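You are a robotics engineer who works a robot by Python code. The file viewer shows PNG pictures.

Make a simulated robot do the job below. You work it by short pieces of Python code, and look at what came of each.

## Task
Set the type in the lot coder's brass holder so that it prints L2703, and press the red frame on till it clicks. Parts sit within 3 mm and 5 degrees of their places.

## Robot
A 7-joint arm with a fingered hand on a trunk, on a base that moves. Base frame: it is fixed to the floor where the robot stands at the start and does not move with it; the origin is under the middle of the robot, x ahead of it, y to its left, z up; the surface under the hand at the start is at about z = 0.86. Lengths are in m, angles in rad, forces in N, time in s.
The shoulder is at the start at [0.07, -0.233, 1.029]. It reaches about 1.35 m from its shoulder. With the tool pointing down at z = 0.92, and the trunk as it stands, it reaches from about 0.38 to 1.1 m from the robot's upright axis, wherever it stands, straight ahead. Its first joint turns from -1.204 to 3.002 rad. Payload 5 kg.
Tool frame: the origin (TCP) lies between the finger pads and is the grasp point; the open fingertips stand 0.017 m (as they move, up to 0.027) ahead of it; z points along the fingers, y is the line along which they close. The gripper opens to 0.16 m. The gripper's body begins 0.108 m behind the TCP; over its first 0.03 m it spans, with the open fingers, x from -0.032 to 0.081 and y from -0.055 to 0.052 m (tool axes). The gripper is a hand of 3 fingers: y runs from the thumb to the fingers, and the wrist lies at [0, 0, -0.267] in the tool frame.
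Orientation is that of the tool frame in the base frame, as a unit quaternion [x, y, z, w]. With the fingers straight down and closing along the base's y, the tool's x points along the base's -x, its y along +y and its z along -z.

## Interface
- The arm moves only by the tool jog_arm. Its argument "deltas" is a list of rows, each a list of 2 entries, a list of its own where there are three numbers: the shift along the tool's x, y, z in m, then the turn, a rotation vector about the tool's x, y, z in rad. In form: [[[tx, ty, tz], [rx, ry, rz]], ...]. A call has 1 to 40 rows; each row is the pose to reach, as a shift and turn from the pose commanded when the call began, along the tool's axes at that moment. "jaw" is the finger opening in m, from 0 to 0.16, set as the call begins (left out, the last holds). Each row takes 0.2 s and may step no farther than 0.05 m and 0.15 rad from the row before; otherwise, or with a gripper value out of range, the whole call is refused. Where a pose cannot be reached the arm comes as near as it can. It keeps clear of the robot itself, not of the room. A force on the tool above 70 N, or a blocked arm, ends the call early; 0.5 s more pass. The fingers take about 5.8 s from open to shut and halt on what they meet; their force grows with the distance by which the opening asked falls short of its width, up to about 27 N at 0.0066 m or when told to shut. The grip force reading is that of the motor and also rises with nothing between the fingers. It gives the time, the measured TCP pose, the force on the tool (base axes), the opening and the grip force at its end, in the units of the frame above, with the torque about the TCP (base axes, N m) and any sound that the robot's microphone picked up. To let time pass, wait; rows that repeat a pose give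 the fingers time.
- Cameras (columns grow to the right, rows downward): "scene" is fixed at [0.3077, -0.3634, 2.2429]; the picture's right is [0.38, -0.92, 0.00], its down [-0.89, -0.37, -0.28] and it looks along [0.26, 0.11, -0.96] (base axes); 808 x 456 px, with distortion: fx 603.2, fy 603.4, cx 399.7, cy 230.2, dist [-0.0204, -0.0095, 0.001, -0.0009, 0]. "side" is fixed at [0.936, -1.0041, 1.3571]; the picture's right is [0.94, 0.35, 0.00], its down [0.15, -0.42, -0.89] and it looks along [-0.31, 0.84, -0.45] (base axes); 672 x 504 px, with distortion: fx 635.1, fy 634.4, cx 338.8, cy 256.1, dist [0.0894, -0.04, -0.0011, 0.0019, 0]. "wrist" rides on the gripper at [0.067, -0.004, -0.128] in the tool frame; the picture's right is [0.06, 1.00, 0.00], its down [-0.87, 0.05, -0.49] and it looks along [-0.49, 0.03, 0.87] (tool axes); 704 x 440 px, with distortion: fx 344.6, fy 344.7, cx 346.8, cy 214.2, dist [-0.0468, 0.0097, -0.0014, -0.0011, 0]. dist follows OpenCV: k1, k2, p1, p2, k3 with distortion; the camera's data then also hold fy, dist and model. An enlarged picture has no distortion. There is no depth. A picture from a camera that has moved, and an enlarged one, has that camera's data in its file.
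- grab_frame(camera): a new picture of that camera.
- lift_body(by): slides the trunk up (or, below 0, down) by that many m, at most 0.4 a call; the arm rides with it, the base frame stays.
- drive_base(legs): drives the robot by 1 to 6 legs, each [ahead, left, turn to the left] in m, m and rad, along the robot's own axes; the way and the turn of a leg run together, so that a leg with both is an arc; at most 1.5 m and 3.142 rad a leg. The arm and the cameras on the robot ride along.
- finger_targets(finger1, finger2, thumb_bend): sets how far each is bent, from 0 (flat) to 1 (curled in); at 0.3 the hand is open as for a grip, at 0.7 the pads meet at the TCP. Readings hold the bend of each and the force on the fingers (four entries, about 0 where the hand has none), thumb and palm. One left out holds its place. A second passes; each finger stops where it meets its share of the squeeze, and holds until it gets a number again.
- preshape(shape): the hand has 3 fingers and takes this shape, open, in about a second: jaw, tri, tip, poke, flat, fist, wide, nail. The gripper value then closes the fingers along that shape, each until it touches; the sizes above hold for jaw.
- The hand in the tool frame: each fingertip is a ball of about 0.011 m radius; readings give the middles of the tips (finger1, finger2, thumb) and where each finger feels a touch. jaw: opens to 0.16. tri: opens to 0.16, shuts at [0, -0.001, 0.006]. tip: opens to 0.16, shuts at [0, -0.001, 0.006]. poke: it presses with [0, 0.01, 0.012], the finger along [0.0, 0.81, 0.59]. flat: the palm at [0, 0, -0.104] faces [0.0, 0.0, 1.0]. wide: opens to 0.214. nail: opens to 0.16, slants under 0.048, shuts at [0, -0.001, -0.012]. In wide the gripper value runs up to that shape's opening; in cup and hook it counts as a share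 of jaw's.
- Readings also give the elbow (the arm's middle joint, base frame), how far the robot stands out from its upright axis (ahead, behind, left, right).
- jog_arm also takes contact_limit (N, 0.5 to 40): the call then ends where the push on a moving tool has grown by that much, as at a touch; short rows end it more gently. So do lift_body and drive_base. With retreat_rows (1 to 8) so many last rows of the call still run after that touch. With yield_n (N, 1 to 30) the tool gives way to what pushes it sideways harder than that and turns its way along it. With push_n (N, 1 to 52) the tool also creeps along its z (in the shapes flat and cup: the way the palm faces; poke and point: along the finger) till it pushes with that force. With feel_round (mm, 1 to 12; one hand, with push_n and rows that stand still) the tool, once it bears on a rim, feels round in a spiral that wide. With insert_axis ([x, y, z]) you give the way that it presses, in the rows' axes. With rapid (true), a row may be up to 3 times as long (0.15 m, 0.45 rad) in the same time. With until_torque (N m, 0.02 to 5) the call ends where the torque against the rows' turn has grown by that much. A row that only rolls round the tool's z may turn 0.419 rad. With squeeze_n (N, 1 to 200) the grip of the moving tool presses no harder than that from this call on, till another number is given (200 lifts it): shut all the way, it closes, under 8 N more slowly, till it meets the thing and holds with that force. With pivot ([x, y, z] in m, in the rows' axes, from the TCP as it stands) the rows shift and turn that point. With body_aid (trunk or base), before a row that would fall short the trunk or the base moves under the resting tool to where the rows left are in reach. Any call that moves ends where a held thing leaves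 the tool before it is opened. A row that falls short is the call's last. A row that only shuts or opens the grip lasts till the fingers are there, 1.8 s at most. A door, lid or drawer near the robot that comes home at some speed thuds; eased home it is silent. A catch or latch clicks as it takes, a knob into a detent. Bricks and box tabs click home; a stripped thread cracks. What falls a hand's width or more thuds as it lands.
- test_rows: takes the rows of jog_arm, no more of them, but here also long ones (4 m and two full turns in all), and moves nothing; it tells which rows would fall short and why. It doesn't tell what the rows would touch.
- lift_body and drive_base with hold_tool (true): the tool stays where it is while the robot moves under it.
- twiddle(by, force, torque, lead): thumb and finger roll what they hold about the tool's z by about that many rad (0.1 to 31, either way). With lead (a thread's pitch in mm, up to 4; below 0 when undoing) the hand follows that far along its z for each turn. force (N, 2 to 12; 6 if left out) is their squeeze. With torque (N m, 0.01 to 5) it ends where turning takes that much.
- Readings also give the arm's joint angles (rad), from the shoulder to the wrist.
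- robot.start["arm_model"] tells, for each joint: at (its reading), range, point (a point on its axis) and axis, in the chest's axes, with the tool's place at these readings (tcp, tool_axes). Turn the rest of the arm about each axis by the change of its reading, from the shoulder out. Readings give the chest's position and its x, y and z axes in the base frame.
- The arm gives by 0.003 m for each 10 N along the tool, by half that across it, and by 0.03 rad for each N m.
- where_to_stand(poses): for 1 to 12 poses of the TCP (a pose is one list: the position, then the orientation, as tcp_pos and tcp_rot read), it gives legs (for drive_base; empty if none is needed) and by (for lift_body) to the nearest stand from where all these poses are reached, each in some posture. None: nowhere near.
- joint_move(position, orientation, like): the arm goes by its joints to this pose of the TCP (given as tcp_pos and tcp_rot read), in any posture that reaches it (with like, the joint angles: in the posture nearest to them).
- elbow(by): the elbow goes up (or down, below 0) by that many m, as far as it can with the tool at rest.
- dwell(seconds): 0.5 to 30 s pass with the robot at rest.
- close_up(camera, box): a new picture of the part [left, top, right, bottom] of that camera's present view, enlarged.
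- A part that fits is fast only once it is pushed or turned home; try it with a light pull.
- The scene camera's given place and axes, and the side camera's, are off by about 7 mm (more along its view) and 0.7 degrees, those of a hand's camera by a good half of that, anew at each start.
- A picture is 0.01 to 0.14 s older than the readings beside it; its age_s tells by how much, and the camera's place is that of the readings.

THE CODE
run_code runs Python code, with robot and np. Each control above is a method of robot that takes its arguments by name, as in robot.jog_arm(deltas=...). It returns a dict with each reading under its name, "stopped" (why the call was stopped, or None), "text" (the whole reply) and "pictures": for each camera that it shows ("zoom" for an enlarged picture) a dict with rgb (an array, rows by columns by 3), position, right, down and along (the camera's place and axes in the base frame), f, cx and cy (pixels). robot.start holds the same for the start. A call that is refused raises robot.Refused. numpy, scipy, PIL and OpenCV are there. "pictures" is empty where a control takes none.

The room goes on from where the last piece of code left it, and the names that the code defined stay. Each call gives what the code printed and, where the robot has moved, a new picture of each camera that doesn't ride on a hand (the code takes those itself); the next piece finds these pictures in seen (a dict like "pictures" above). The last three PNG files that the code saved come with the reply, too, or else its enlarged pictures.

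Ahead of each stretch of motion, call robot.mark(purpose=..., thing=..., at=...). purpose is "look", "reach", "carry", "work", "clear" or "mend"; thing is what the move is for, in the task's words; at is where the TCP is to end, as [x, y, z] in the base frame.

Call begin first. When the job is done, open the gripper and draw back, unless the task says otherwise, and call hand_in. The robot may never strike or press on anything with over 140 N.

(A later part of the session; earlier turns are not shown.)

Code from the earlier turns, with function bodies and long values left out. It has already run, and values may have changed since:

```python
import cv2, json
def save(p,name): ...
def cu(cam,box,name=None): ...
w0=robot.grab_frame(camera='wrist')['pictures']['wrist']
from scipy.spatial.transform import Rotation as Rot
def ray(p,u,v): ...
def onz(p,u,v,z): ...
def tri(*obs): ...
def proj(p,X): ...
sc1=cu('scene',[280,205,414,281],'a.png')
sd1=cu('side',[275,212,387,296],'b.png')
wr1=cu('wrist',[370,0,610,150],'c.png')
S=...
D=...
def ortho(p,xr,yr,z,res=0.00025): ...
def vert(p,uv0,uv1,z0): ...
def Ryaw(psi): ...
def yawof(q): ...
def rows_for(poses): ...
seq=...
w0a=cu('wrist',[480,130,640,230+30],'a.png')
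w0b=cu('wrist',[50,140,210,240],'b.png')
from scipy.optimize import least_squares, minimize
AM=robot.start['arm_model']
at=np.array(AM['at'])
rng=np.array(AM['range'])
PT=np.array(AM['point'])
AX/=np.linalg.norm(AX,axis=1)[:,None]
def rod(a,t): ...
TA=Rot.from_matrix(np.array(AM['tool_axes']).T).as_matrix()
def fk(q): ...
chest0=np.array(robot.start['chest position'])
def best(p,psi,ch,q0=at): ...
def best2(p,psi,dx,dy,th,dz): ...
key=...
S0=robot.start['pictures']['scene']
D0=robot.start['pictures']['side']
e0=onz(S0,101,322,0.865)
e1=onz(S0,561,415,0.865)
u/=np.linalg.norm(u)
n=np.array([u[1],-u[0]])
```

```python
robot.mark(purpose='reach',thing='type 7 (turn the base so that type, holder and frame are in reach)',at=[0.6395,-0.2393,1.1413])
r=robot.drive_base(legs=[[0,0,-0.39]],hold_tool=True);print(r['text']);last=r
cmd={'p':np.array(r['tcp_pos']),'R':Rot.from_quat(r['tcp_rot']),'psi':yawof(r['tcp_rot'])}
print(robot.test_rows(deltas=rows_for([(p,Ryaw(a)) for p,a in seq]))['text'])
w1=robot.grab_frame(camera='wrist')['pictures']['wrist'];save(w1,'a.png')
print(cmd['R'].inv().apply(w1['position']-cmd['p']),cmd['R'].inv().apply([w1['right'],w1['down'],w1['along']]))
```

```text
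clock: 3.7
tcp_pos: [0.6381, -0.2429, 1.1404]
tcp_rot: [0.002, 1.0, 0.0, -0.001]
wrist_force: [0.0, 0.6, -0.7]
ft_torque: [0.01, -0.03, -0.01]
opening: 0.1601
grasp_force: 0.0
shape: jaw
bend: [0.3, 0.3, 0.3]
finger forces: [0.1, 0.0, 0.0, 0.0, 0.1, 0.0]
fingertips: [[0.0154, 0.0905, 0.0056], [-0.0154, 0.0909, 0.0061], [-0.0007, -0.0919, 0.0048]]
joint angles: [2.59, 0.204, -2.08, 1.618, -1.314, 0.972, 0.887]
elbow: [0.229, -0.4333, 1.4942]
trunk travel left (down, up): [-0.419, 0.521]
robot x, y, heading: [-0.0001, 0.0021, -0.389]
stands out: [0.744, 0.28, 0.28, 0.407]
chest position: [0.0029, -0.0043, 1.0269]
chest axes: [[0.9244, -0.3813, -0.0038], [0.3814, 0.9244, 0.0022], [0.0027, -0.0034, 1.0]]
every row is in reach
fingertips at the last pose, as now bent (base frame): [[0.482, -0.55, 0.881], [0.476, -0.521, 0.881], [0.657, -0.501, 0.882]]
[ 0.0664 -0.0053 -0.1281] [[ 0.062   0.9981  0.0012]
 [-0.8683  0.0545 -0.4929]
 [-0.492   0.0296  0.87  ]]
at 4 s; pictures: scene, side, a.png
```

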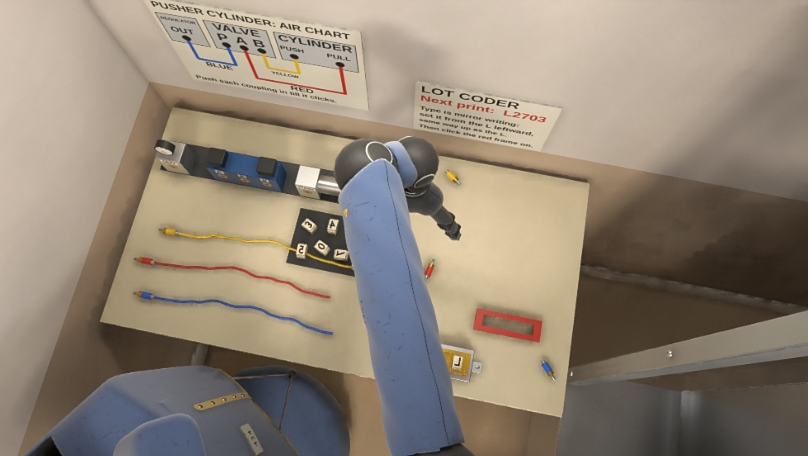

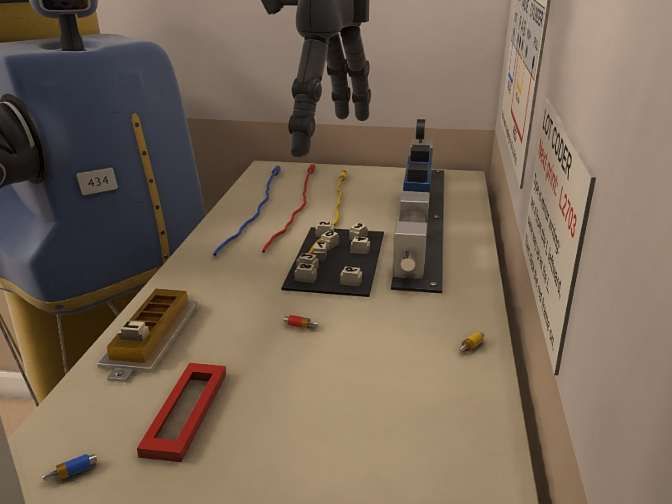

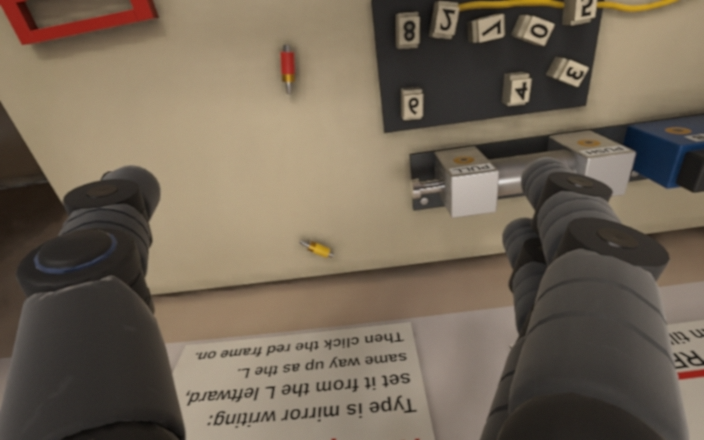

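```python
sc4=cu('scene',[420,300,560,390])
wr2=cu('wrist',[370,0,610,150])
LOG=[]
def show(r,keys=('stopped','tcp_pos','wrist_force','ft_torque','opening','grasp_force','finger forces','fingertips','joint angles')):
    for k in keys: print(k,r.get(k))
    R=Rot.from_quat(r['tcp_rot']);print('yaw',round(yawof(r['tcp_rot']),2),'z axis',R.apply([0,0,1]),'cmd',cmd['p'],round(cmd['psi'],2))
    known={'stopped','text','clock','tcp_pos','tcp_rot','wrist_force','ft_torque','opening','grasp_force','shape','bend','finger forces','fingertips','joint angles','elbow','trunk travel left (down, up)','robot x, y, heading','stands out','chest position','chest axes','pictures'}
    for k in r:
        if k not in known: print('*',k,r[k])
def run(poses,**kw):
    """poses: list of (p,psi)"""
    global last
    r=robot.jog_arm(deltas=rows_for([(p,Ryaw(a)) for p,a in poses]),**kw)
    if r['stopped']:
        cmd.update(p=np.array(r['tcp_pos']),R=Rot.from_quat(r['tcp_rot']),psi=yawof(r['tcp_rot']))
    else:
        cmd.update(p=np.array(poses[-1][0],float),R=Ryaw(poses[-1][1]),psi=poses[-1][1])
    last=r;LOG.append((dict(cmd),{k:v for k,v in r.items() if k!='pictures'}));return r
def ss(t): t=np.clip(t,0,1);return t*t*(3-2*t)
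def line(p,psi,n):
    p0=cmd['p'];a0=cmd['psi']
    return [(p0+(np.array(p)-p0)*ss(i/n),a0+(psi-a0)*ss(i/n)) for i in range(1,n+1)]
def wrist(name=None):
    w=robot.grab_frame(camera='wrist')['pictures']['wrist']
    if name: save(w,name)
    return w
robot.mark(purpose='reach',thing='type 7',at=[0.569,-0.107,0.893])
r=run(line([0.569,-0.107,0.945],196.5,22),jaw=0.036);show(r)
print(r['pictures'].keys())
w2=wrist('a.png');r2=r
R=Rot.from_quat(r['tcp_rot']);print(R.inv().apply(w2['position']-r['tcp_pos']),R.inv().apply([w2['right'],w2['down'],w2['along']]))
w2z=cu('wrist',[220,60,476,220],'b.png')
s2=cu('side',[255,160,415,290],'c.png')
```

```text
stopped None
tcp_pos [0.5687, -0.1063, 0.9475]
wrist_force [0.2, -0.1, 0.4]
ft_torque [0.01, 0.03, -0.04]
opening 0.0363
grasp_force 0.0
finger forces [0.1, 0.1, 0.0, 0.0, 0.0, 0.1]
fingertips [[0.0146, 0.0278, 0.0058], [-0.0149, 0.0279, 0.0063], [0.0006, -0.0283, 0.0056]]
joint angles [2.548, 0.11, -2.084, 2.007, -0.801, 0.724, -0.323]
yaw 196.58 z axis [ 0.0004 -0.0028 -1.    ] cmd [ 0.569 -0.107  0.945] 196.5
* joints allow a turn about the tool's z of [3.491, -2.967]
dict_keys([])
[ 0.0672 -0.0049 -0.1272] [[ 0.0634  0.998  -0.0015]
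 [-0.8691  0.0544 -0.4915]
 [-0.4905  0.0324  0.8709]]
at 9 s; pictures: scene, side, a.png, b.png, c.png
```

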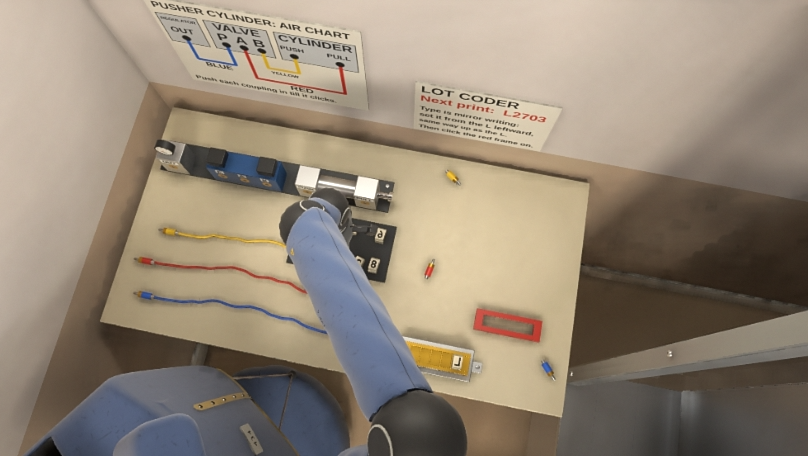

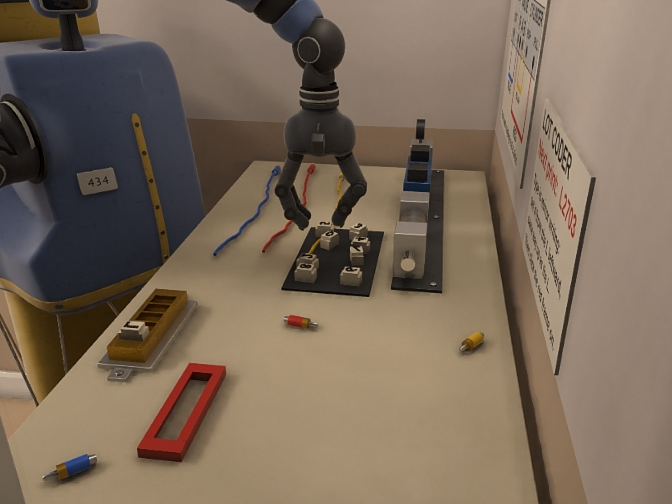

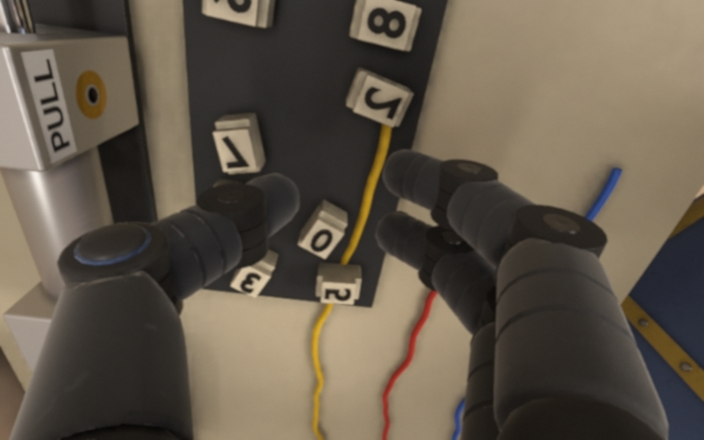

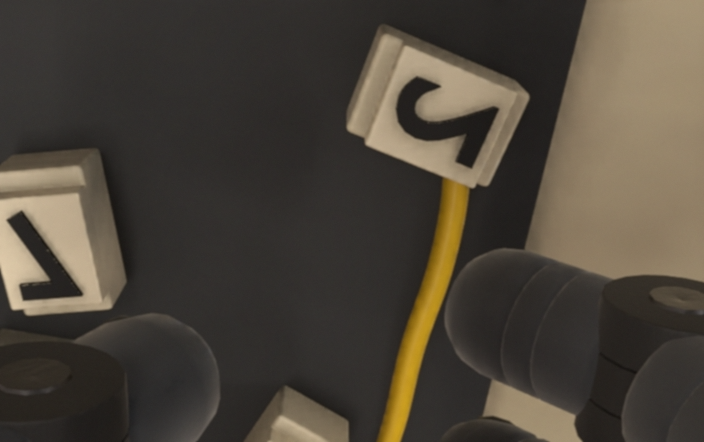

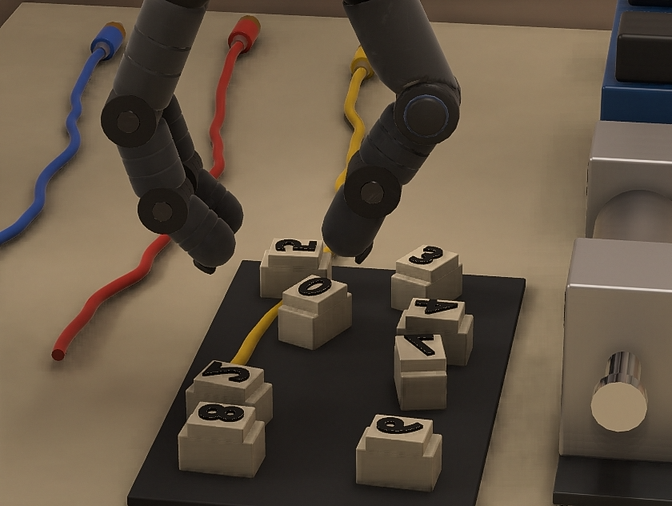

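```python
w2a=cu('wrist',[170,95,310,200],'a.png')
sd2=cu('side',[275,212,387,296],'b.png')
sc5=cu('scene',[400,305,550,390],'c.png')
w2b=cu('wrist',[215,185,400,315]);w2c=cu('wrist',[300,0,510,135]);w2d=cu('wrist',[240,130,470,280])
print(tri((w2,236,150),(s2,420,345)))
```

```text
(array([ 0.6291, -0.0886,  0.8895]), [0.0004, 0.0004])
at 9 s; pictures: a.png, b.png, c.png
```

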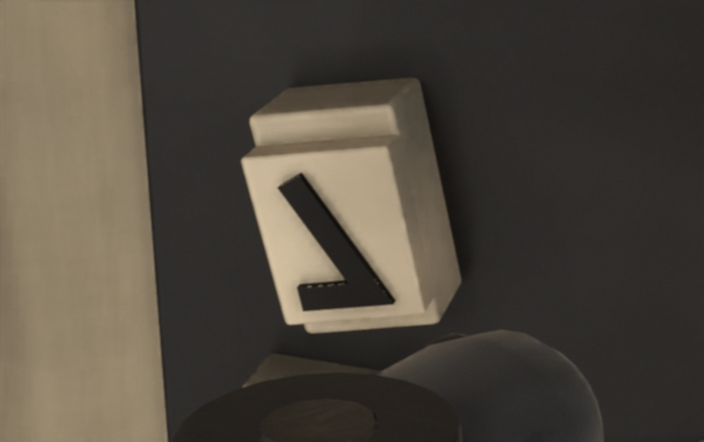

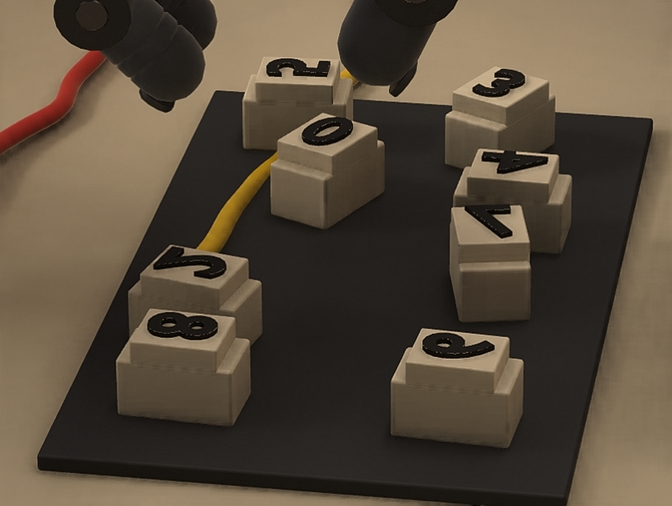

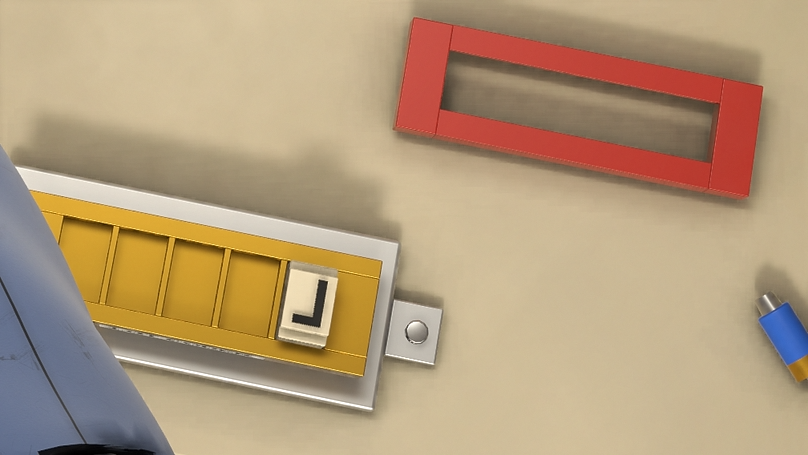

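```python
from scipy.ndimage import map_coordinates, gaussian_filter
def corr(p,c):
    """apply a correction (camera-frame shift, rotvec) to picture p"""
    M=np.stack([p['right'],p['down'],p['along']],1);U,_,Vt=np.linalg.svd(M);M=U@Vt
    q=dict(p);q['position']=np.array(p['position'])+M@c[:3];M2=M@cv2.Rodrigues(np.array(c[3:6],float))[0]
    q['right'],q['down'],q['along']=M2.T;return q
SG=np.array([[a,b,c] for a in(-1,1) for b in(-1,1) for c in(-1,1)],float)
EDG=[(i,j) for i in range(8) for j in range(i+1,8) if np.sum(SG[i]!=SG[j])==1]
def rz(a): c,s=np.cos(a),np.sin(a);return np.array([[c,-s,0],[s,c,0],[0,0,1]])
def pboxes(dims,rr):
    Lb,W,Hb,Lt,H=dims
    return [SG*[Lb/2-rr,W/2-rr,Hb/2-rr]+[0,0,Hb/2], SG*[Lt/2-rr,W/2-rr,(H-Hb+0.002)/2-rr]+[0,0,(H+Hb-0.002)/2]]
def gray(p):
    if '_g' not in p: p['_g']=gaussian_filter(p['rgb'].astype(float).mean(2),0.8)
    return p['_g']
def sil_obs(p,pc,R,t,dims,rr,others=(),search=0.002,mask=None):
    B=[b@R.T+t for b in pboxes(dims,rr)];cam=pc['position'];out=[]
    hulls=[cv2.convexHull(proj(pc,b@R.T+t).astype(np.float32)) for b in pboxes(dims,0)]
    g=gray(p);ppm=pc['f']/((t-cam)@pc['along'])
    for bi,b in enumerate(B):
        cen=proj(pc,b.mean(0))[0]
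        for (i,j) in EDG:
            fs=[(R[:,k]*SG[i,k])@(cam-b[i])>0 for k in range(3) if SG[i,k]==SG[j,k]]
            if fs[0]==fs[1]: continue
            L=np.linalg.norm(b[i]-b[j]);a,c=proj(pc,[b[i],b[j]]);d=c-a
            if np.linalg.norm(d)<8: continue
            d/=np.linalg.norm(d);n=np.array([-d[1],d[0]]);n*=np.sign(n@((a+c)/2-cen))
            for s in np.linspace(0.12,0.88,max(2,int(np.linalg.norm(c-a)/ppm/0.002))):
                uv=proj(pc,b[i]*(1-s)+b[j]*s)[0]+n*rr*ppm
                if not(6<uv[0]<g.shape[1]-6 and 6<uv[1]<g.shape[0]-6): continue
                pt=tuple(map(float,uv+n*0.0006*ppm))
                if cv2.pointPolygonTest(hulls[1-bi],pt,True)>-0.0001*ppm: continue
                if any(cv2.pointPolygonTest(h,pt,True)>-0.0015*ppm for h in others): continue
                if mask is not None and mask(uv): continue
                w=max(3,search*ppm);ts=np.arange(-w-3,w+3.01,0.25);P=uv+ts[:,None]*n
                v=map_coordinates(g,[P[:,1],P[:,0]],order=1,mode='nearest');dv=-np.gradient(gaussian_filter(v,2));k=12+np.argmax(dv[12:-12])
                if k<=12 or k>=len(ts)-13: continue
                if v[k-12]-v[k+12]<12 or v[k+12]>85: continue
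                sl=slice(k-6,k+7);ww=np.clip(dv[sl]-0.5*dv[k],0,None);t0=(ts[sl]@ww)/ww.sum()
                out.append((bi,i,j,s,*(uv+t0*n),*n))
    return np.array(out)
def sil_res(pc,o,R,t,dims,rr):
    B=np.array(pboxes(dims,rr));bi,i,j=o[:,:3].astype(int).T;s=o[:,3:4]
    A=B[bi,i]@R.T+t;C=B[bi,j]@R.T+t;X=A*(1-s)+C*s
    d=np.outer((o[:,4]-pc['cx'])/pc['f'],pc['right'])+np.outer((o[:,5]-pc['cy'])/pc['f'],pc['down'])+pc['along']
    m=np.cross(d,C-A);m/=np.linalg.norm(m,axis=1)[:,None]
    n3=np.outer(o[:,6],pc['right'])+np.outer(o[:,7],pc['down']);m*=np.sign(np.sum(m*n3,1))[:,None]
    return np.sum((pc['position']-X)*m,1)-rr
# first a coarse fit on clicked top-face centres / glyph middles
PC={'4':[0.6261,-0.0608,10],'7':[0.5694,-0.1068,107],'0':[0.5682,-0.0595,77],'3':[0.6046,-0.0087,-104],'2':[0.5649,-0.1506,-3],'5':[0.5434,-0.0191,13],'8':[0.575,-0.187,8],'6':[0.6484,-0.1697,11],'7n':[0.631,-0.094,112]}
clicks=[]
for k in S:
    for n_,(s,d) in enumerate(zip(S[k],D[k])): clicks+=[('sc',sc1,k+str(n_),s),('sd',sd1,k+str(n_),d)]
W1={'4':[(451,298),(399,303),(403,238),(459,233)],'0':[(499,137),(437,113),(467,52),(529,72)],'3':[(594,253),(541,231),(573,179),(629,199)],'2':[(236,107),(180,104),(196,24),(253,27)]}
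for k in W1:
    for n_,uv in enumerate(W1[k]): clicks.append(('w',wr1,k+str(n_),uv))
for n_,uv in enumerate([(365,143),(405,43),(521,91),(474,188)]): clicks.append(('w',w2z,'2'+str(n_),uv))
for n_,(uv,d) in enumerate(zip([(287,325),(242,158),(386,148),(423,314)],[(523,205),(531,243),(457,244),(451,206)])): clicks+=[('w',w2a,'n'+str(n_),uv),('sd',sd2,'n'+str(n_),d)]
clicks+=[('w',w2,'m1',(371,307)),('sc',sc1,'m1',(39,343)),('sd',sd1,'m1',(216,91)),('w',w2,'50',(322,301)),('w',w2,'53',(356,304)),('w',w2,'00',(326,259))]
names=sorted({c[2] for c in clicks})
X0=np.array([tri(*[(c[1],*c[3]) for c in clicks if c[2]==n])[0] for n in names])
PRI={'sc':np.r_[.005,.005,.010,[.009]*3],'sd':np.r_[.005,.005,.010,[.009]*3],'w':np.r_[.003,.003,.004,[.005]*3]}
def f(x):
    C={'sc':x[:6],'sd':x[6:12],'w':x[12:18]};X=x[18:].reshape(-1,3);res=[C[k]/PRI[k] for k in C];cache={}
    for cam,p,n,uv in clicks:
        if id(p) not in cache: cache[id(p)]=corr(p,C[cam])
        res.append((proj(cache[id(p)],X[names.index(n)])[0]-uv)/2.)
    return np.concatenate(res)
sol=least_squares(f,np.r_[np.zeros(18),X0.ravel()],x_scale=0.001,loss='soft_l1')
CC={'sc':sol.x[:6],'sd':sol.x[6:12],'w':sol.x[12:18]};print(CC,np.sqrt(np.mean(sol.fun[18:]**2))*2)
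X=sol.x[18:].reshape(-1,3)
for k in '47032 5n'.replace(' ',''):
    P=np.array([X[names.index(k+str(i))] for i in range(4)]);print(k,P.mean(0),[round(float(np.linalg.norm(P[i]-P[(i+1)%4])),4) for i in range(4)],[round(float(np.degrees(np.arctan2(*(P[i]-P[(i+1)%4])[1::-1]))),1) for i in range(4)])
save(w2b,'a.png');save(w2c,'b.png');save(w2d,'c.png')
```

```text
{'sc': array([-0.0002,  0.0005, -0.0172, -0.0004, -0.0042, -0.0067]), 'sd': array([ 0.    , -0.0007,  0.0087, -0.0029, -0.0035, -0.0004]), 'w': array([ 0.0037, -0.0036, -0.001 , -0.0014, -0.0004,  0.0036])} 2.4798704995798797
4 [ 0.6208 -0.0529  0.8872] [0.019, 0.0241, 0.0198, 0.0238] [102.1, 12.1, -78.9, -170.0]
7 [ 0.5641 -0.1003  0.8876] [0.0249, 0.0198, 0.0244, 0.0198] [107.6, 16.7, -72.3, -161.8]
0 [ 0.5625 -0.0519  0.8875] [0.0233, 0.0194, 0.0231, 0.0197] [78.0, -11.8, -101.4, 168.7]
3 [ 0.599  -0.0004  0.8864] [0.0232, 0.0194, 0.0241, 0.0195] [75.3, -14.7, -104.4, 162.7]
2 [ 0.56   -0.1455  0.8875] [0.0195, 0.0237, 0.02, 0.0235] [89.0, -1.2, -91.6, 177.8]
5 [ 0.5371 -0.0111  0.8868] [0.0193, 0.0237, 0.0194, 0.0238] [105.2, 13.0, -74.7, -167.2]
n [ 0.627  -0.092   0.8874] [0.0237, 0.0196, 0.0233, 0.0198] [114.3, 24.5, -65.3, -154.1]
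at 9 s; pictures: a.png, b.png, c.png
```

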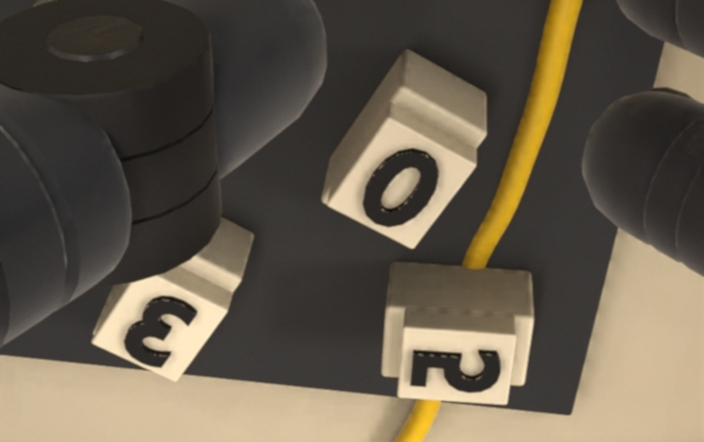

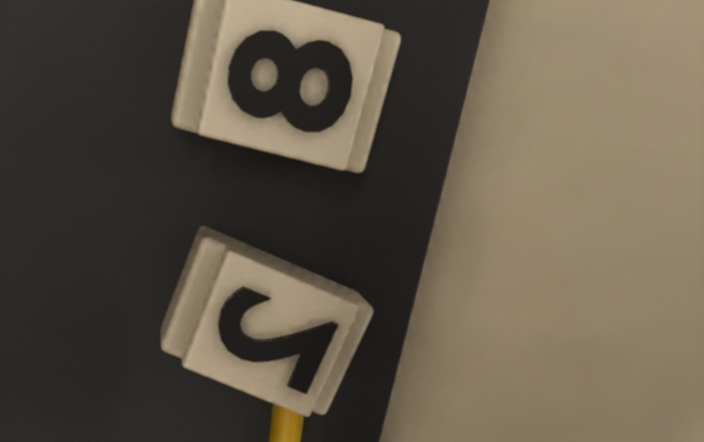

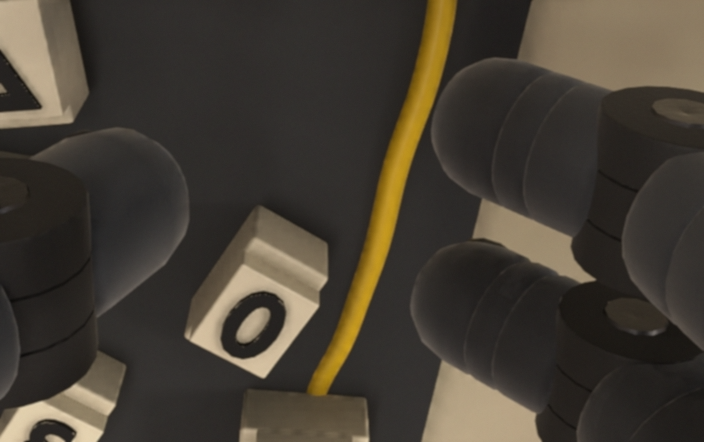

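```python
PC={'4':[0.6208,-0.0529,11],'7':[0.5641,-0.1003,107.6],'0':[0.5625,-0.0519,78.3],'3':[0.599,-0.0004,-105],'2':[0.56,-0.1455,-1.5],'5':[0.5371,-0.0111,13.5],'7n':[0.627,-0.092,114.5]}
pc=corr(w2c,CC['w']);a_,b_,c_=[onz(pc,*uv,0.8874) for uv in [(199,135),(346,168),(384,25)]];PC['8']=[*((a_+c_)/2)[:2],np.degrees(np.arctan2(*(a_-b_)[1::-1]))]
pc=corr(sd1,CC['sd']);P=np.array([onz(pc,*uv,0.8874) for uv in [(405,358),(496,364),(509,336),(422,328)]]);PC['6']=[*P.mean(0)[:2],np.degrees(np.arctan2(*(P[1]-P[0])[1::-1]))]
old=['4','7','0','3','2','5','8','6'];new=['4','7n','0','3','2','5','8','6']
VIEWS=[('sc',None,sc1,['4','7','0','3','2','5'],old),('sd',None,sd1,old,old),('sd',None,sd2,['7n','0','2'],new),('w',0,wr1,['4','7','0','3','2','8','6'],old),('w',1,wr2,['4','7','0','3','2','8','6'],old),('w',2,w2a,['7n'],new),('w',2,w2b,['0','5'],new),('w',2,w2c,['2','8'],new)]
BALLS=[('w',2,w2d,r2,0,[(432,128),(440,93),(462,69),(500,58),(442,161),(467,187)]),('w',2,w2d,r2,1,[(411,303),(418,273),(440,248),(420,333),(444,355)]),('w',2,w2d,r2,2,[(189,205),(182,170),(160,143),(125,128),(182,238)]),
('sd',2,sd2,r2,0,[(205,65),(198,42),(199,86),(178,100)]),('sd',2,sd2,r2,2,[(338,47),(347,74),(378,89),(342,27)]),
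('w',0,w0a,robot.start,0,[(211,162),(222,128),(250,106)]),('w',0,w0a,robot.start,1,[(149,350),(165,318),(200,299)]),('w',0,w0b,robot.start,2,[(365,114),(425,127),(475,170),(493,225),(490,258)])]
keys=list(PC);NV=3
x=np.r_[CC['sc'],CC['sd'],CC['w'],np.zeros(6*NV),np.zeros(3*NV),[0.030,0.0198,0.017,0.024,0.024],0.0006,0.8635,0.011,0.012,np.array([[*PC[k][:2],np.radians(PC[k][2])] for k in keys]).ravel()]
def unpack(x):
    C={'sc':x[:6],'sd':x[6:12],'w':x[12:18]};i=18;N=x[i:i+6*NV].reshape(-1,6);i+=6*NV;TN=x[i:i+3*NV].reshape(-1,3);i+=3*NV
    return C,N,TN,x[i:i+5],x[i+5],x[i+6],x[i+7:i+9],dict(zip(keys,x[i+9:].reshape(-1,3)))
def f(x,det=False):
    C,N,TN,dims,rr,zm,rb,P=unpack(x);res=[C[k]/PRI[k] for k in C]+[(N/np.r_[[.0004]*3,[.0012]*3]).ravel(),TN.ravel()/0.0007,[(rr-0.0006)/0.0003],(rb-[0.011,0.012])/0.0005]
    for (cam,v,p,ks,al),ob in zip(VIEWS,OBS):
        pc=corr(p,C[cam]+(N[v] if cam=='w' else 0))
        for k,o in ob.items():
            e=sil_res(pc,o,rz(P[k][2]),np.r_[P[k][:2],zm],dims,rr);res.append(e/0.0003)
            if det: print(cam,v,k,len(e),round(np.median(np.abs(e))*1e3,2),end=' | ')
    for cam,v,p,rd,i,pts in BALLS:
        pc=corr(p,C[cam]+(N[v] if cam=='w' else 0));c=Rot.from_quat(rd['tcp_rot']).apply(rd['fingertips'][i])+rd['tcp_pos']+TN[v]
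        e=np.array([np.linalg.norm(np.cross(c-pc['position'],ray(pc,*uv)[1]))-rb[i//2] for uv in pts]);res.append(e/0.0008)
        if det: print('\nball',cam,v,i,e*1e3,end='')
    return np.concatenate(res)
for srch in (0.002,0.001,0.0007):
    C,N,TN,dims,rr,zm,rb,P=unpack(x);OBS=[]
    for cam,v,p,ks,al in VIEWS:
        pc=corr(p,C[cam]+(N[v] if cam=='w' else 0))
        H={k:cv2.convexHull(proj(pc,np.vstack(pboxes(dims,0))@rz(P[k][2]).T+np.r_[P[k][:2],zm]).astype(np.float32)) for k in al}
        ob={k:sil_obs(p,pc,rz(P[k][2]),np.r_[P[k][:2],zm],dims,rr,[H[j] for j in al if j!=k],srch) for k in ks}
        OBS.append({k:o for k,o in ob.items() if len(o)})
    x=least_squares(f,x,x_scale=0.001,loss='cauchy',max_nfev=15).x
f(x,True);C,N,TN,dims,rr,zm,rb,P=unpack(x);CC=C
print('\n',C,N,TN,dims,rr,zm,rb,sep='\n')
for k in P: print(k,P[k][:2],round(np.degrees(P[k][2]),1))
def overlay(p,pc,items,name,extra=()):
    im=p['rgb'].copy()
    for R,t in items:
        for b in pboxes(dims,0):
            uv=proj(pc,b@R.T+t)
            for i,j in EDG: cv2.line(im,tuple((uv[i]*16).astype(int)),tuple((uv[j]*16).astype(int)),(0,255,0),1,cv2.LINE_AA,4)
    for A,B in extra:
        uv=proj(pc,[A,B]);cv2.line(im,tuple((uv[0]*16).astype(int)),tuple((uv[1]*16).astype(int)),(0,255,255),1,cv2.LINE_AA,4)
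    save(im,name)
it=[(rz(P[k][2]),np.r_[P[k][:2],zm]) for k in new]
overlay(w2a,corr(w2a,C['w']+N[2]),it,'a.png');overlay(sd2,corr(sd2,C['sd']),it,'b.png');overlay(w2b,corr(w2b,C['w']+N[2]),it,'c.png')
```

```text
sc None 4 44 0.03 | sc None 7 44 0.02 | sc None 0 44 0.03 | sc None 3 44 0.04 | sc None 2 44 0.03 | sc None 5 38 0.03 | sd None 4 34 0.04 | sd None 7 14 0.05 | sd None 0 20 0.03 | sd None 3 12 0.01 | sd None 2 22 0.04 | sd None 5 13 0.03 | sd None 8 31 0.04 | sd None 6 46 0.06 | sd None 7n 25 0.04 | sd None 0 31 0.04 | sd None 2 28 0.03 | w 0 4 50 0.06 | w 0 7 51 0.02 | w 0 0 51 0.04 | w 0 3 53 0.07 | w 0 2 51 0.05 | w 0 8 47 0.05 | w 0 6 48 0.03 | w 1 4 51 0.05 | w 1 7 51 0.02 | w 1 0 49 0.03 | w 1 3 55 0.06 | w 1 2 51 0.02 | w 1 8 47 0.04 | w 1 6 48 0.03 | w 2 7n 51 0.02 | w 2 0 49 0.03 | w 2 5 36 0.04 | w 2 2 47 0.02 | w 2 8 45 0.07 | 
ball w 2 0 [-0.1218  0.3329  0.4537  0.169  -0.6455 -0.8331]
ball w 2 1 [-0.0362 -0.308  -0.4527  0.0819 -0.0398]
ball w 2 2 [-0.3575 -0.5943 -0.5335 -0.1394  0.4778]
ball sd 2 0 [-0.0186 -0.0799  0.2608 -0.0121]
ball sd 2 2 [-0.4104 -0.1414  0.7617  0.2734]
ball w 0 0 [0.1965 0.5175 0.0222]
ball w 0 1 [ 0.0963 -0.6155 -1.618 ]
ball w 0 2 [ 0.7244  0.4038 -0.139  -0.3204 -0.0384]

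{'sc': array([-0.0016, -0.0021, -0.0239, -0.0007, -0.004 , -0.013 ]), 'sd': array([ 0.0061, -0.0012, -0.0064, -0.0014, -0.0078, -0.0022]), 'w': array([ 0.0023, -0.0015, -0.0048, -0.0025,  0.0053,  0.0024])}
[[-0.      0.0001  0.0002 -0.0004 -0.0001  0.0005]
 [ 0.0011 -0.0004  0.      0.0004  0.0018 -0.0005]
 [-0.0001  0.0001 -0.0002 -0.0001 -0.0004  0.0001]]
[[-0.0012 -0.0005 -0.    ]
 [-0.      0.     -0.    ]
 [ 0.0003 -0.0001 -0.0001]]
[0.0323 0.0203 0.0171 0.0246 0.0234]
0.00121825257859111
0.8664664243562629
[0.0105 0.0105]
4 [ 0.6212 -0.051 ] 9.8
7 [ 0.5642 -0.0988] 106.5
0 [ 0.5623 -0.0496] 77.2
3 [0.599  0.0017] -103.7
2 [ 0.5601 -0.1444] -1.4
5 [ 0.5365 -0.0091] 14.9
7n [ 0.6278 -0.0905] 114.7
8 [ 0.5721 -0.1801] 7.8
6 [ 0.6448 -0.165 ] 7.9
at 9 s; pictures: a.png, b.png, c.png
```

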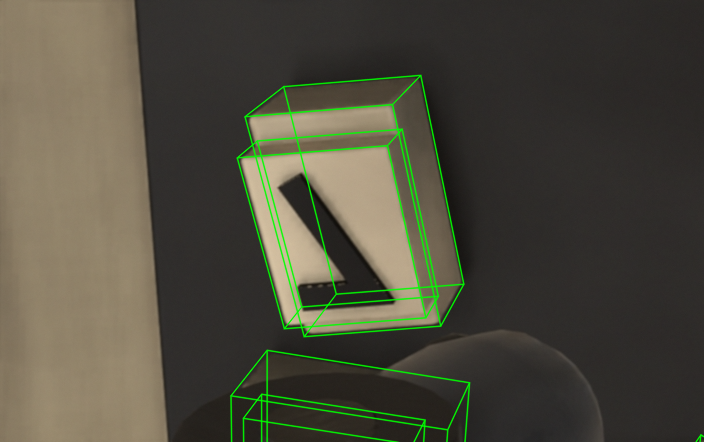

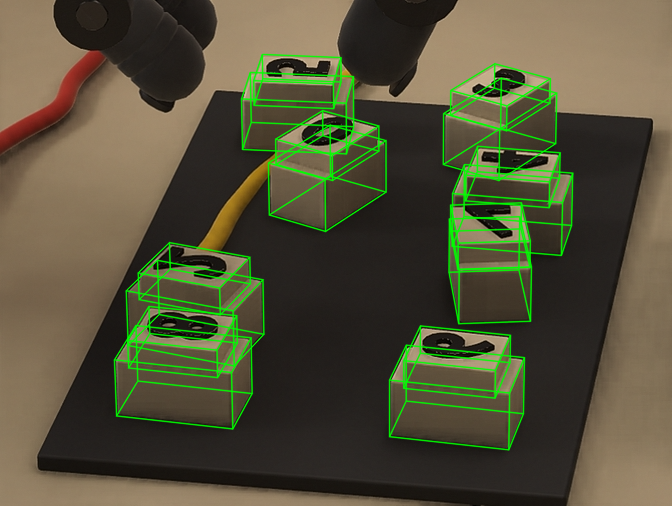

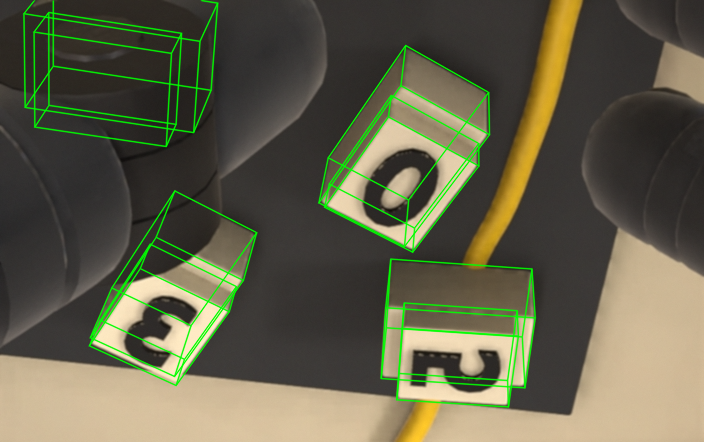

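```python
OFFS=[]
def camM(p):
    M=np.stack([p['right'],p['down'],p['along']],1);U,_,Vt=np.linalg.svd(M);return U@Vt
def addoff(w,r):
    R=Rot.from_quat(r['tcp_rot']).as_matrix();OFFS.append((R.T@(w['position']-np.array(r['tcp_pos'])),R.T@camM(w)))
addoff(w0,robot.start);addoff(w1,{'tcp_pos':[0.6381,-0.2429,1.1404],'tcp_rot':[0.002,1.0,0.0,-0.001]});addoff(w2,r2)
OT=np.mean([o[0] for o in OFFS],0);OR=Rot.from_matrix(np.array([o[1] for o in OFFS])).mean().as_matrix()
def tool_of(w):
    R=camM(w)@OR.T;return w['position']-R@OT,R
def intool(p):
    """the picture with its camera given in the tool frame, corrected"""
    q=dict(p);q['position']=OT;q['right'],q['down'],q['along']=OR.T;return corr(q,CC['w'])
PW={k:v.copy() for k,v in P.items()};ZM=zm;DIMS=dims.copy();RR=rr
tp,tR=tool_of(w2);print(tp,tp-cmd['p'])
err=tp-cmd['p']
def swoop(p,psi,n,zlat,nd):
    """go across (down to zlat) and on down to p in one flowing path"""
    p0=cmd['p'];a0=cmd['psi'];p=np.array(p);out=[]
    from scipy.interpolate import PchipInterpolator as PI
    zf=PI([-1,0,n,n+nd,n+nd+1],[p0[2],p0[2],zlat,p[2],p[2]])
    for i in range(1,n+nd+1):
        s=ss(i/n);out.append((np.r_[(p0+(p-p0)*s)[:2],zf(i)],a0+(psi-a0)*s))
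    return out
tgt=np.r_[PW['7n'][:2],0.8895]
robot.mark(purpose='reach',thing='type 7',at=tgt.tolist())
r=run(swoop(tgt-err*0.7,204.7,5,0.92,5));show(r)
w3=wrist('a.png');r3=r;addoff(w3,r);print(OFFS[-1][0],tool_of(w3)[0])
w3z=cu('wrist',[230,120,470,270],'b.png');sd3=cu('side',[295,195,407,279],'c.png')
```

```text
[ 0.568  -0.1069  0.9471] [-0.001   0.0001  0.0021]
stopped None
tcp_pos [0.6286, -0.0888, 0.8899]
wrist_force [0.8, -0.2, 0.2]
ft_torque [-0.03, 0.01, 0.02]
opening 0.0363
grasp_force 0.1
finger forces [0.0, 0.0, 0.0, 0.1, 0.0, 0.0]
fingertips [[0.0146, 0.0278, 0.0058], [-0.0149, 0.0279, 0.0063], [0.0006, -0.0283, 0.0056]]
joint angles [2.456, 0.01, -2.147, 1.897, -0.759, 0.674, -0.489]
yaw 204.91 z axis [-0.0011 -0.0017 -1.    ] cmd [ 0.6285 -0.0906  0.888 ] 204.7
* joints allow a turn about the tool's z of [3.665, -2.793]
[ 0.0676 -0.005  -0.1284] [ 0.6284 -0.0894  0.8908]
at 11 s; pictures: scene, side, a.png, b.png, c.png
```

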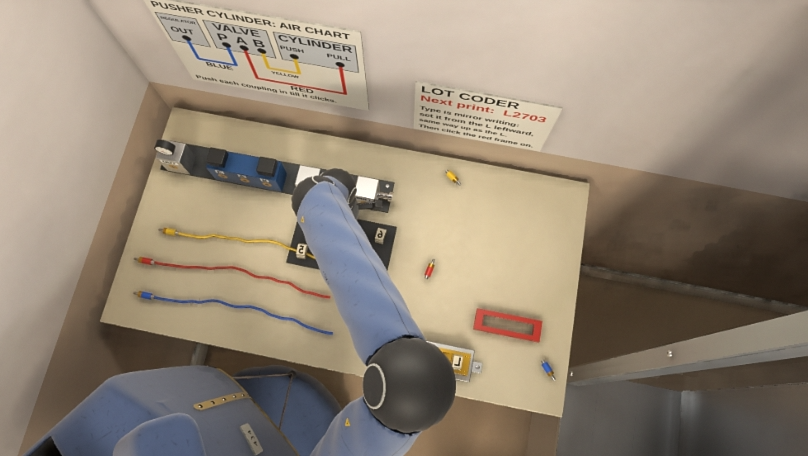

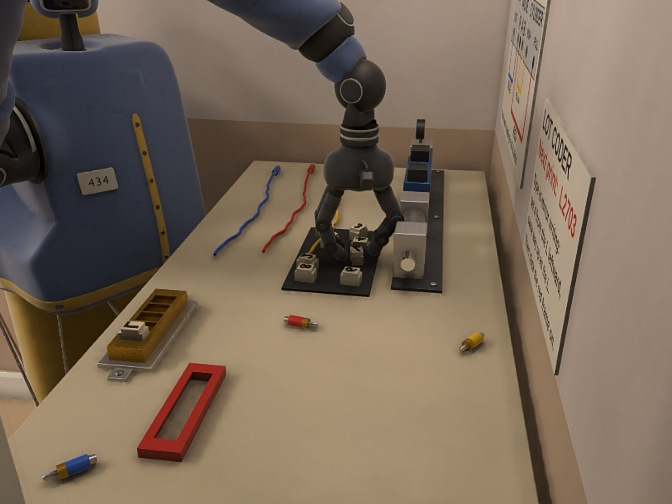

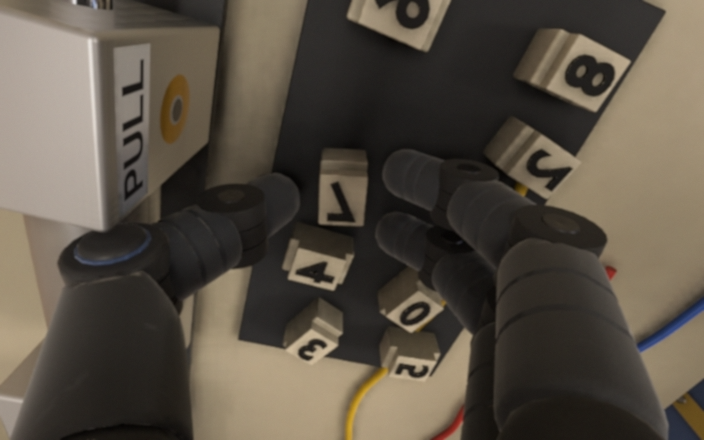

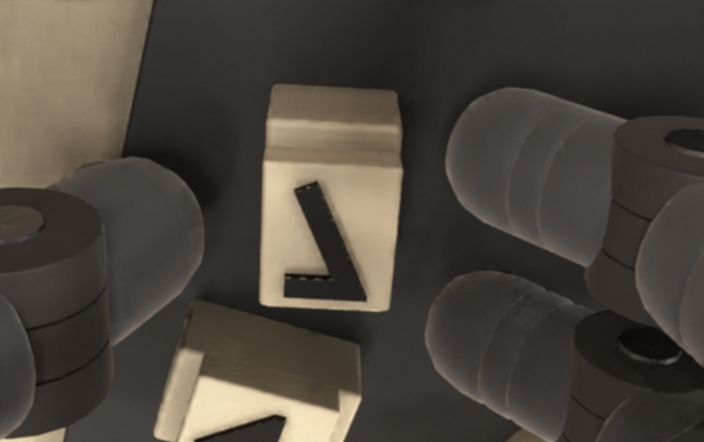

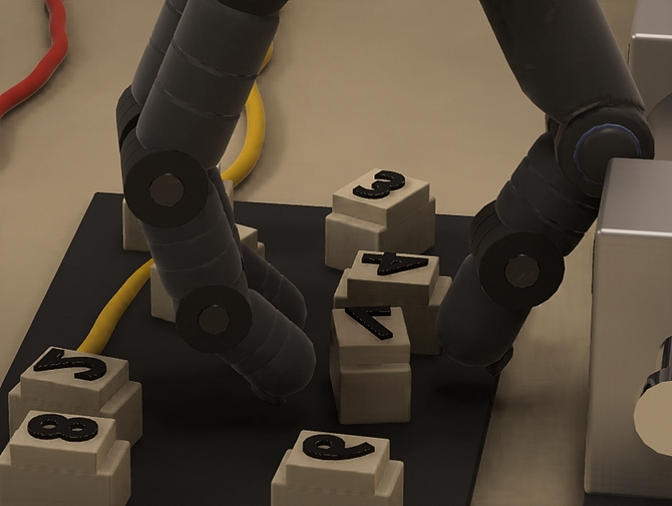

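```python
w3a=cu('wrist',[440,20,680,210]);w3b=cu('wrist',[260,260,470,390])
x=np.r_[x[:18+6*NV],np.zeros(6),x[18+6*NV:18+9*NV],np.zeros(3),x[18+9*NV:]];NV=4
VIEWS+=[('w',3,w3z,['7n','4'],new),('w',3,w3a,['8'],new),('w',3,w3b,['3'],new)]
BALLS+=[('sd',3,sd3,r3,0,[(315,362),(308,383),(308,340)]),('sd',3,sd3,r3,2,[(436,322),(444,351),(475,368),(441,296)]),
 ('w',3,w3z,r3,0,[(446,155),(454,122),(475,98),(508,88),(454,187),(480,212)]),('w',3,w3z,r3,1,[(425,333),(433,302),(455,278),(434,362),(458,384)]),('w',3,w3z,r3,2,[(204,232),(198,198),(176,171),(140,156),(197,266)])]
def runBA(x):
    global OBS
    for srch in (0.002,0.001,0.0007):
        C,N,TN,dims,rr,zm,rb,P=unpack(x);OBS=[]
        for cam,v,p,ks,al in VIEWS:
            pc=corr(p,C[cam]+(N[v] if cam=='w' else 0))
            H={k:cv2.convexHull(proj(pc,np.vstack(pboxes(dims,0))@rz(P[k][2]).T+np.r_[P[k][:2],zm]).astype(np.float32)) for k in al}
            ob={k:sil_obs(p,pc,rz(P[k][2]),np.r_[P[k][:2],zm],dims,rr,[H[j] for j in al if j!=k],srch) for k in ks}
            OBS.append({k:o for k,o in ob.items() if len(o)})
        s=least_squares(f,x,x_scale=0.001,loss='cauchy',max_nfev=15);x=s.x
    return x,np.sqrt(np.diag(np.linalg.pinv(s.jac.T@s.jac)))
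x,sg=runBA(x);f(x,True);C,N,TN,dims,rr,zm,rb,P=unpack(x);CC=C
print('\n',C,sg[12:18],N,TN,dims,rr,zm,rb,sep='\n')
for k in P: print(k,P[k][:2],round(np.degrees(P[k][2]),1))
PW={k:v.copy() for k,v in P.items()};ZM=zm;DIMS=dims.copy();RR=rr
R=Rot.from_quat(r3['tcp_rot']);print('7 in tool',R.inv().apply(np.r_[P['7n'][:2],zm]-r3['tcp_pos']-TN[3]))
```

```text
sc None 4 44 0.03 | sc None 7 44 0.02 | sc None 0 45 0.04 | sc None 3 44 0.04 | sc None 2 44 0.03 | sc None 5 40 0.02 | sd None 4 34 0.04 | sd None 7 15 0.06 | sd None 0 21 0.03 | sd None 3 12 0.03 | sd None 2 22 0.04 | sd None 5 13 0.03 | sd None 8 31 0.05 | sd None 6 46 0.06 | sd None 7n 26 0.04 | sd None 0 32 0.04 | sd None 2 28 0.03 | w 0 4 51 0.06 | w 0 7 51 0.03 | w 0 0 51 0.04 | w 0 3 53 0.06 | w 0 2 52 0.04 | w 0 8 48 0.05 | w 0 6 48 0.03 | w 1 4 51 0.05 | w 1 7 51 0.02 | w 1 0 49 0.03 | w 1 3 55 0.06 | w 1 2 52 0.02 | w 1 8 47 0.04 | w 1 6 48 0.03 | w 2 7n 52 0.02 | w 2 0 49 0.03 | w 2 5 36 0.05 | w 2 2 47 0.02 | w 2 8 53 0.07 | w 3 7n 54 0.04 | w 3 4 24 0.05 | w 3 8 51 0.01 | w 3 3 37 0.04 | 
ball w 2 0 [-0.1377  0.2573  0.3499  0.0691 -0.5855 -0.6962]
ball w 2 1 [ 0.0443 -0.2703 -0.4605  0.1965  0.0927]
ball w 2 2 [-0.2668 -0.5071 -0.4729 -0.1236  0.5499]
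ball sd 2 0 [ 0.0183 -0.1162  0.3723  0.1644]
ball sd 2 2 [-0.4095  0.0043  0.9757  0.1737]
ball w 0 0 [ 0.2461  0.4977 -0.0495]
ball w 0 1 [ 0.2328 -0.5488 -1.6347]
ball w 0 2 [ 1.0219  0.6895  0.0525 -0.2816 -0.0947]
ball sd 3 0 [-0.1175  0.1025 -0.3779]
ball sd 3 2 [-0.1139 -0.8313  0.1063  2.6697]
ball w 3 0 [-0.0626  0.2702  0.403  -0.0527 -0.4173 -1.009 ]
ball w 3 1 [ 0.232  -0.3174 -0.6871  0.4008  0.2841]
ball w 3 2 [-0.2867 -0.2587 -0.1885  0.1081  0.4428]

{'sc': array([-0.0027, -0.003 , -0.0238, -0.0011, -0.003 , -0.0101]), 'sd': array([ 0.0041, -0.0009, -0.0068, -0.0016, -0.0053, -0.0009]), 'w': array([ 0.0028, -0.0013, -0.0044, -0.0021,  0.0033,  0.0047])}
[0.0007 0.0007 0.0008 0.0014 0.0026 0.0037]
[[-0.0001  0.0001  0.0001 -0.0005 -0.0002  0.0004]
 [ 0.001  -0.0003  0.      0.0004  0.0019 -0.0005]
 [-0.001  -0.0001 -0.0004  0.0003 -0.0005 -0.    ]
 [ 0.0002  0.0005  0.0001 -0.0003  0.0002  0.0002]]
[[-0.0008 -0.0004 -0.0001]
 [-0.      0.      0.    ]
 [ 0.0011  0.0001 -0.0003]
 [ 0.0001  0.0003  0.0014]]
[0.0323 0.0203 0.0171 0.0246 0.0234]
0.0011950407566129675
0.8660161570526643
[0.0104 0.0105]
4 [ 0.622  -0.0509] 9.7
7 [ 0.5649 -0.0986] 106.4
0 [ 0.5632 -0.0493] 77.0
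3 [0.6    0.0019] -104.0
2 [ 0.5607 -0.1441] -1.5
5 [ 0.5375 -0.0088] 14.7
7n [ 0.6286 -0.0904] 114.5
8 [ 0.5726 -0.1799] 7.7
6 [ 0.6454 -0.165 ] 7.7
7 in tool [0.0016 0.0007 0.0252]
at 11 s; pictures: 048_zoom.png, 049_zoom.png
```

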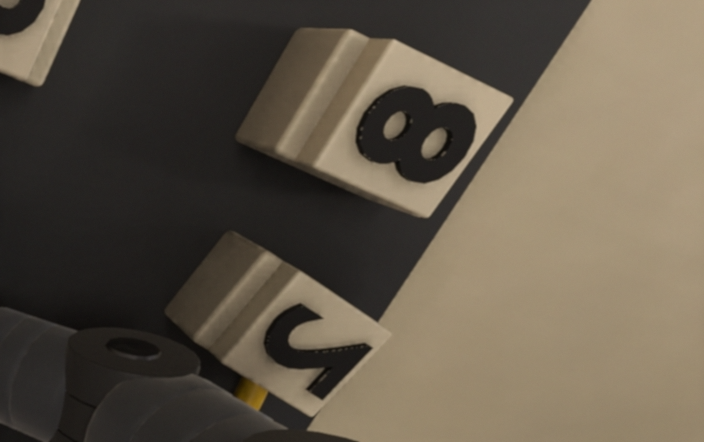

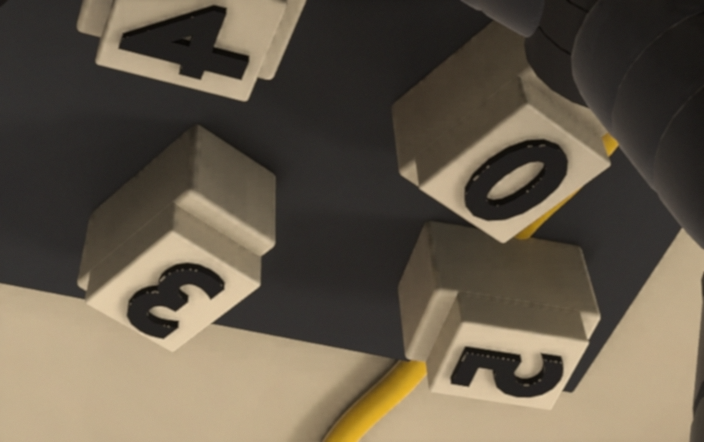

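```python
p=cmd['p']+cmd['R'].apply([0.0015,0.0007,0.0024])
r=run([(p,cmd['psi'])]*5,jaw=0.0,squeeze_n=10);show(r);print(r['text'][-400:])
w4=wrist();r4=r;addoff(w4,r);print(OFFS[-1][0],tool_of(w4)[0])
w4z=cu('wrist',[230,120,470,270],'b.png');sd4=cu('side',[295,195,407,279],'c.png')
```

```text
stopped None
tcp_pos [0.6282, -0.0908, 0.8857]
wrist_force [-0.4, -0.6, -0.9]
ft_torque [0.01, 0.03, 0.0]
opening 0.0163
grasp_force 10.0
finger forces [3.3, 3.3, 0.1, 0.0, 6.7, 0.1]
fingertips [[0.015, 0.019, 0.0063], [-0.0146, 0.0186, 0.0054], [-0.0003, -0.0187, 0.0043]]
joint angles [2.452, 0.012, -2.15, 1.901, -0.759, 0.667, -0.489]
yaw 204.91 z axis [-0.0011 -0.0017 -1.    ] cmd [ 0.6285 -0.0922  0.8856] 204.7
* mean force [0.29, -0.03, 0.15]
* touch [[0.0148, 0.0108, 0.0062], [-0.0145, 0.0103, 0.006], [-0.0001, -0.0097, 0.0047]]
* joints allow a turn about the tool's z of [3.665, -2.618]
, 0.012, -2.15, 1.901, -0.759, 0.667, -0.489]
elbow: [0.3305, -0.3616, 1.4502]
joints allow a turn about the tool's z of: [3.665, -2.618]
trunk travel left (down, up): [-0.419, 0.521]
robot x, y, heading: [-0.0002, 0.0021, -0.389]
stands out: [0.691, 0.28, 0.28, 0.319]
chest position: [0.0041, -0.0024, 1.0273]
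chest axes: [[0.9246, -0.381, -0.0039], [0.381, 0.9246, 0.0012], [0.0032, -0.0026, 1.0]]
[ 0.0675 -0.0049 -0.1294] [ 0.6279 -0.0915  0.8875]
at 13 s; pictures: scene, side, b.png, c.png
```

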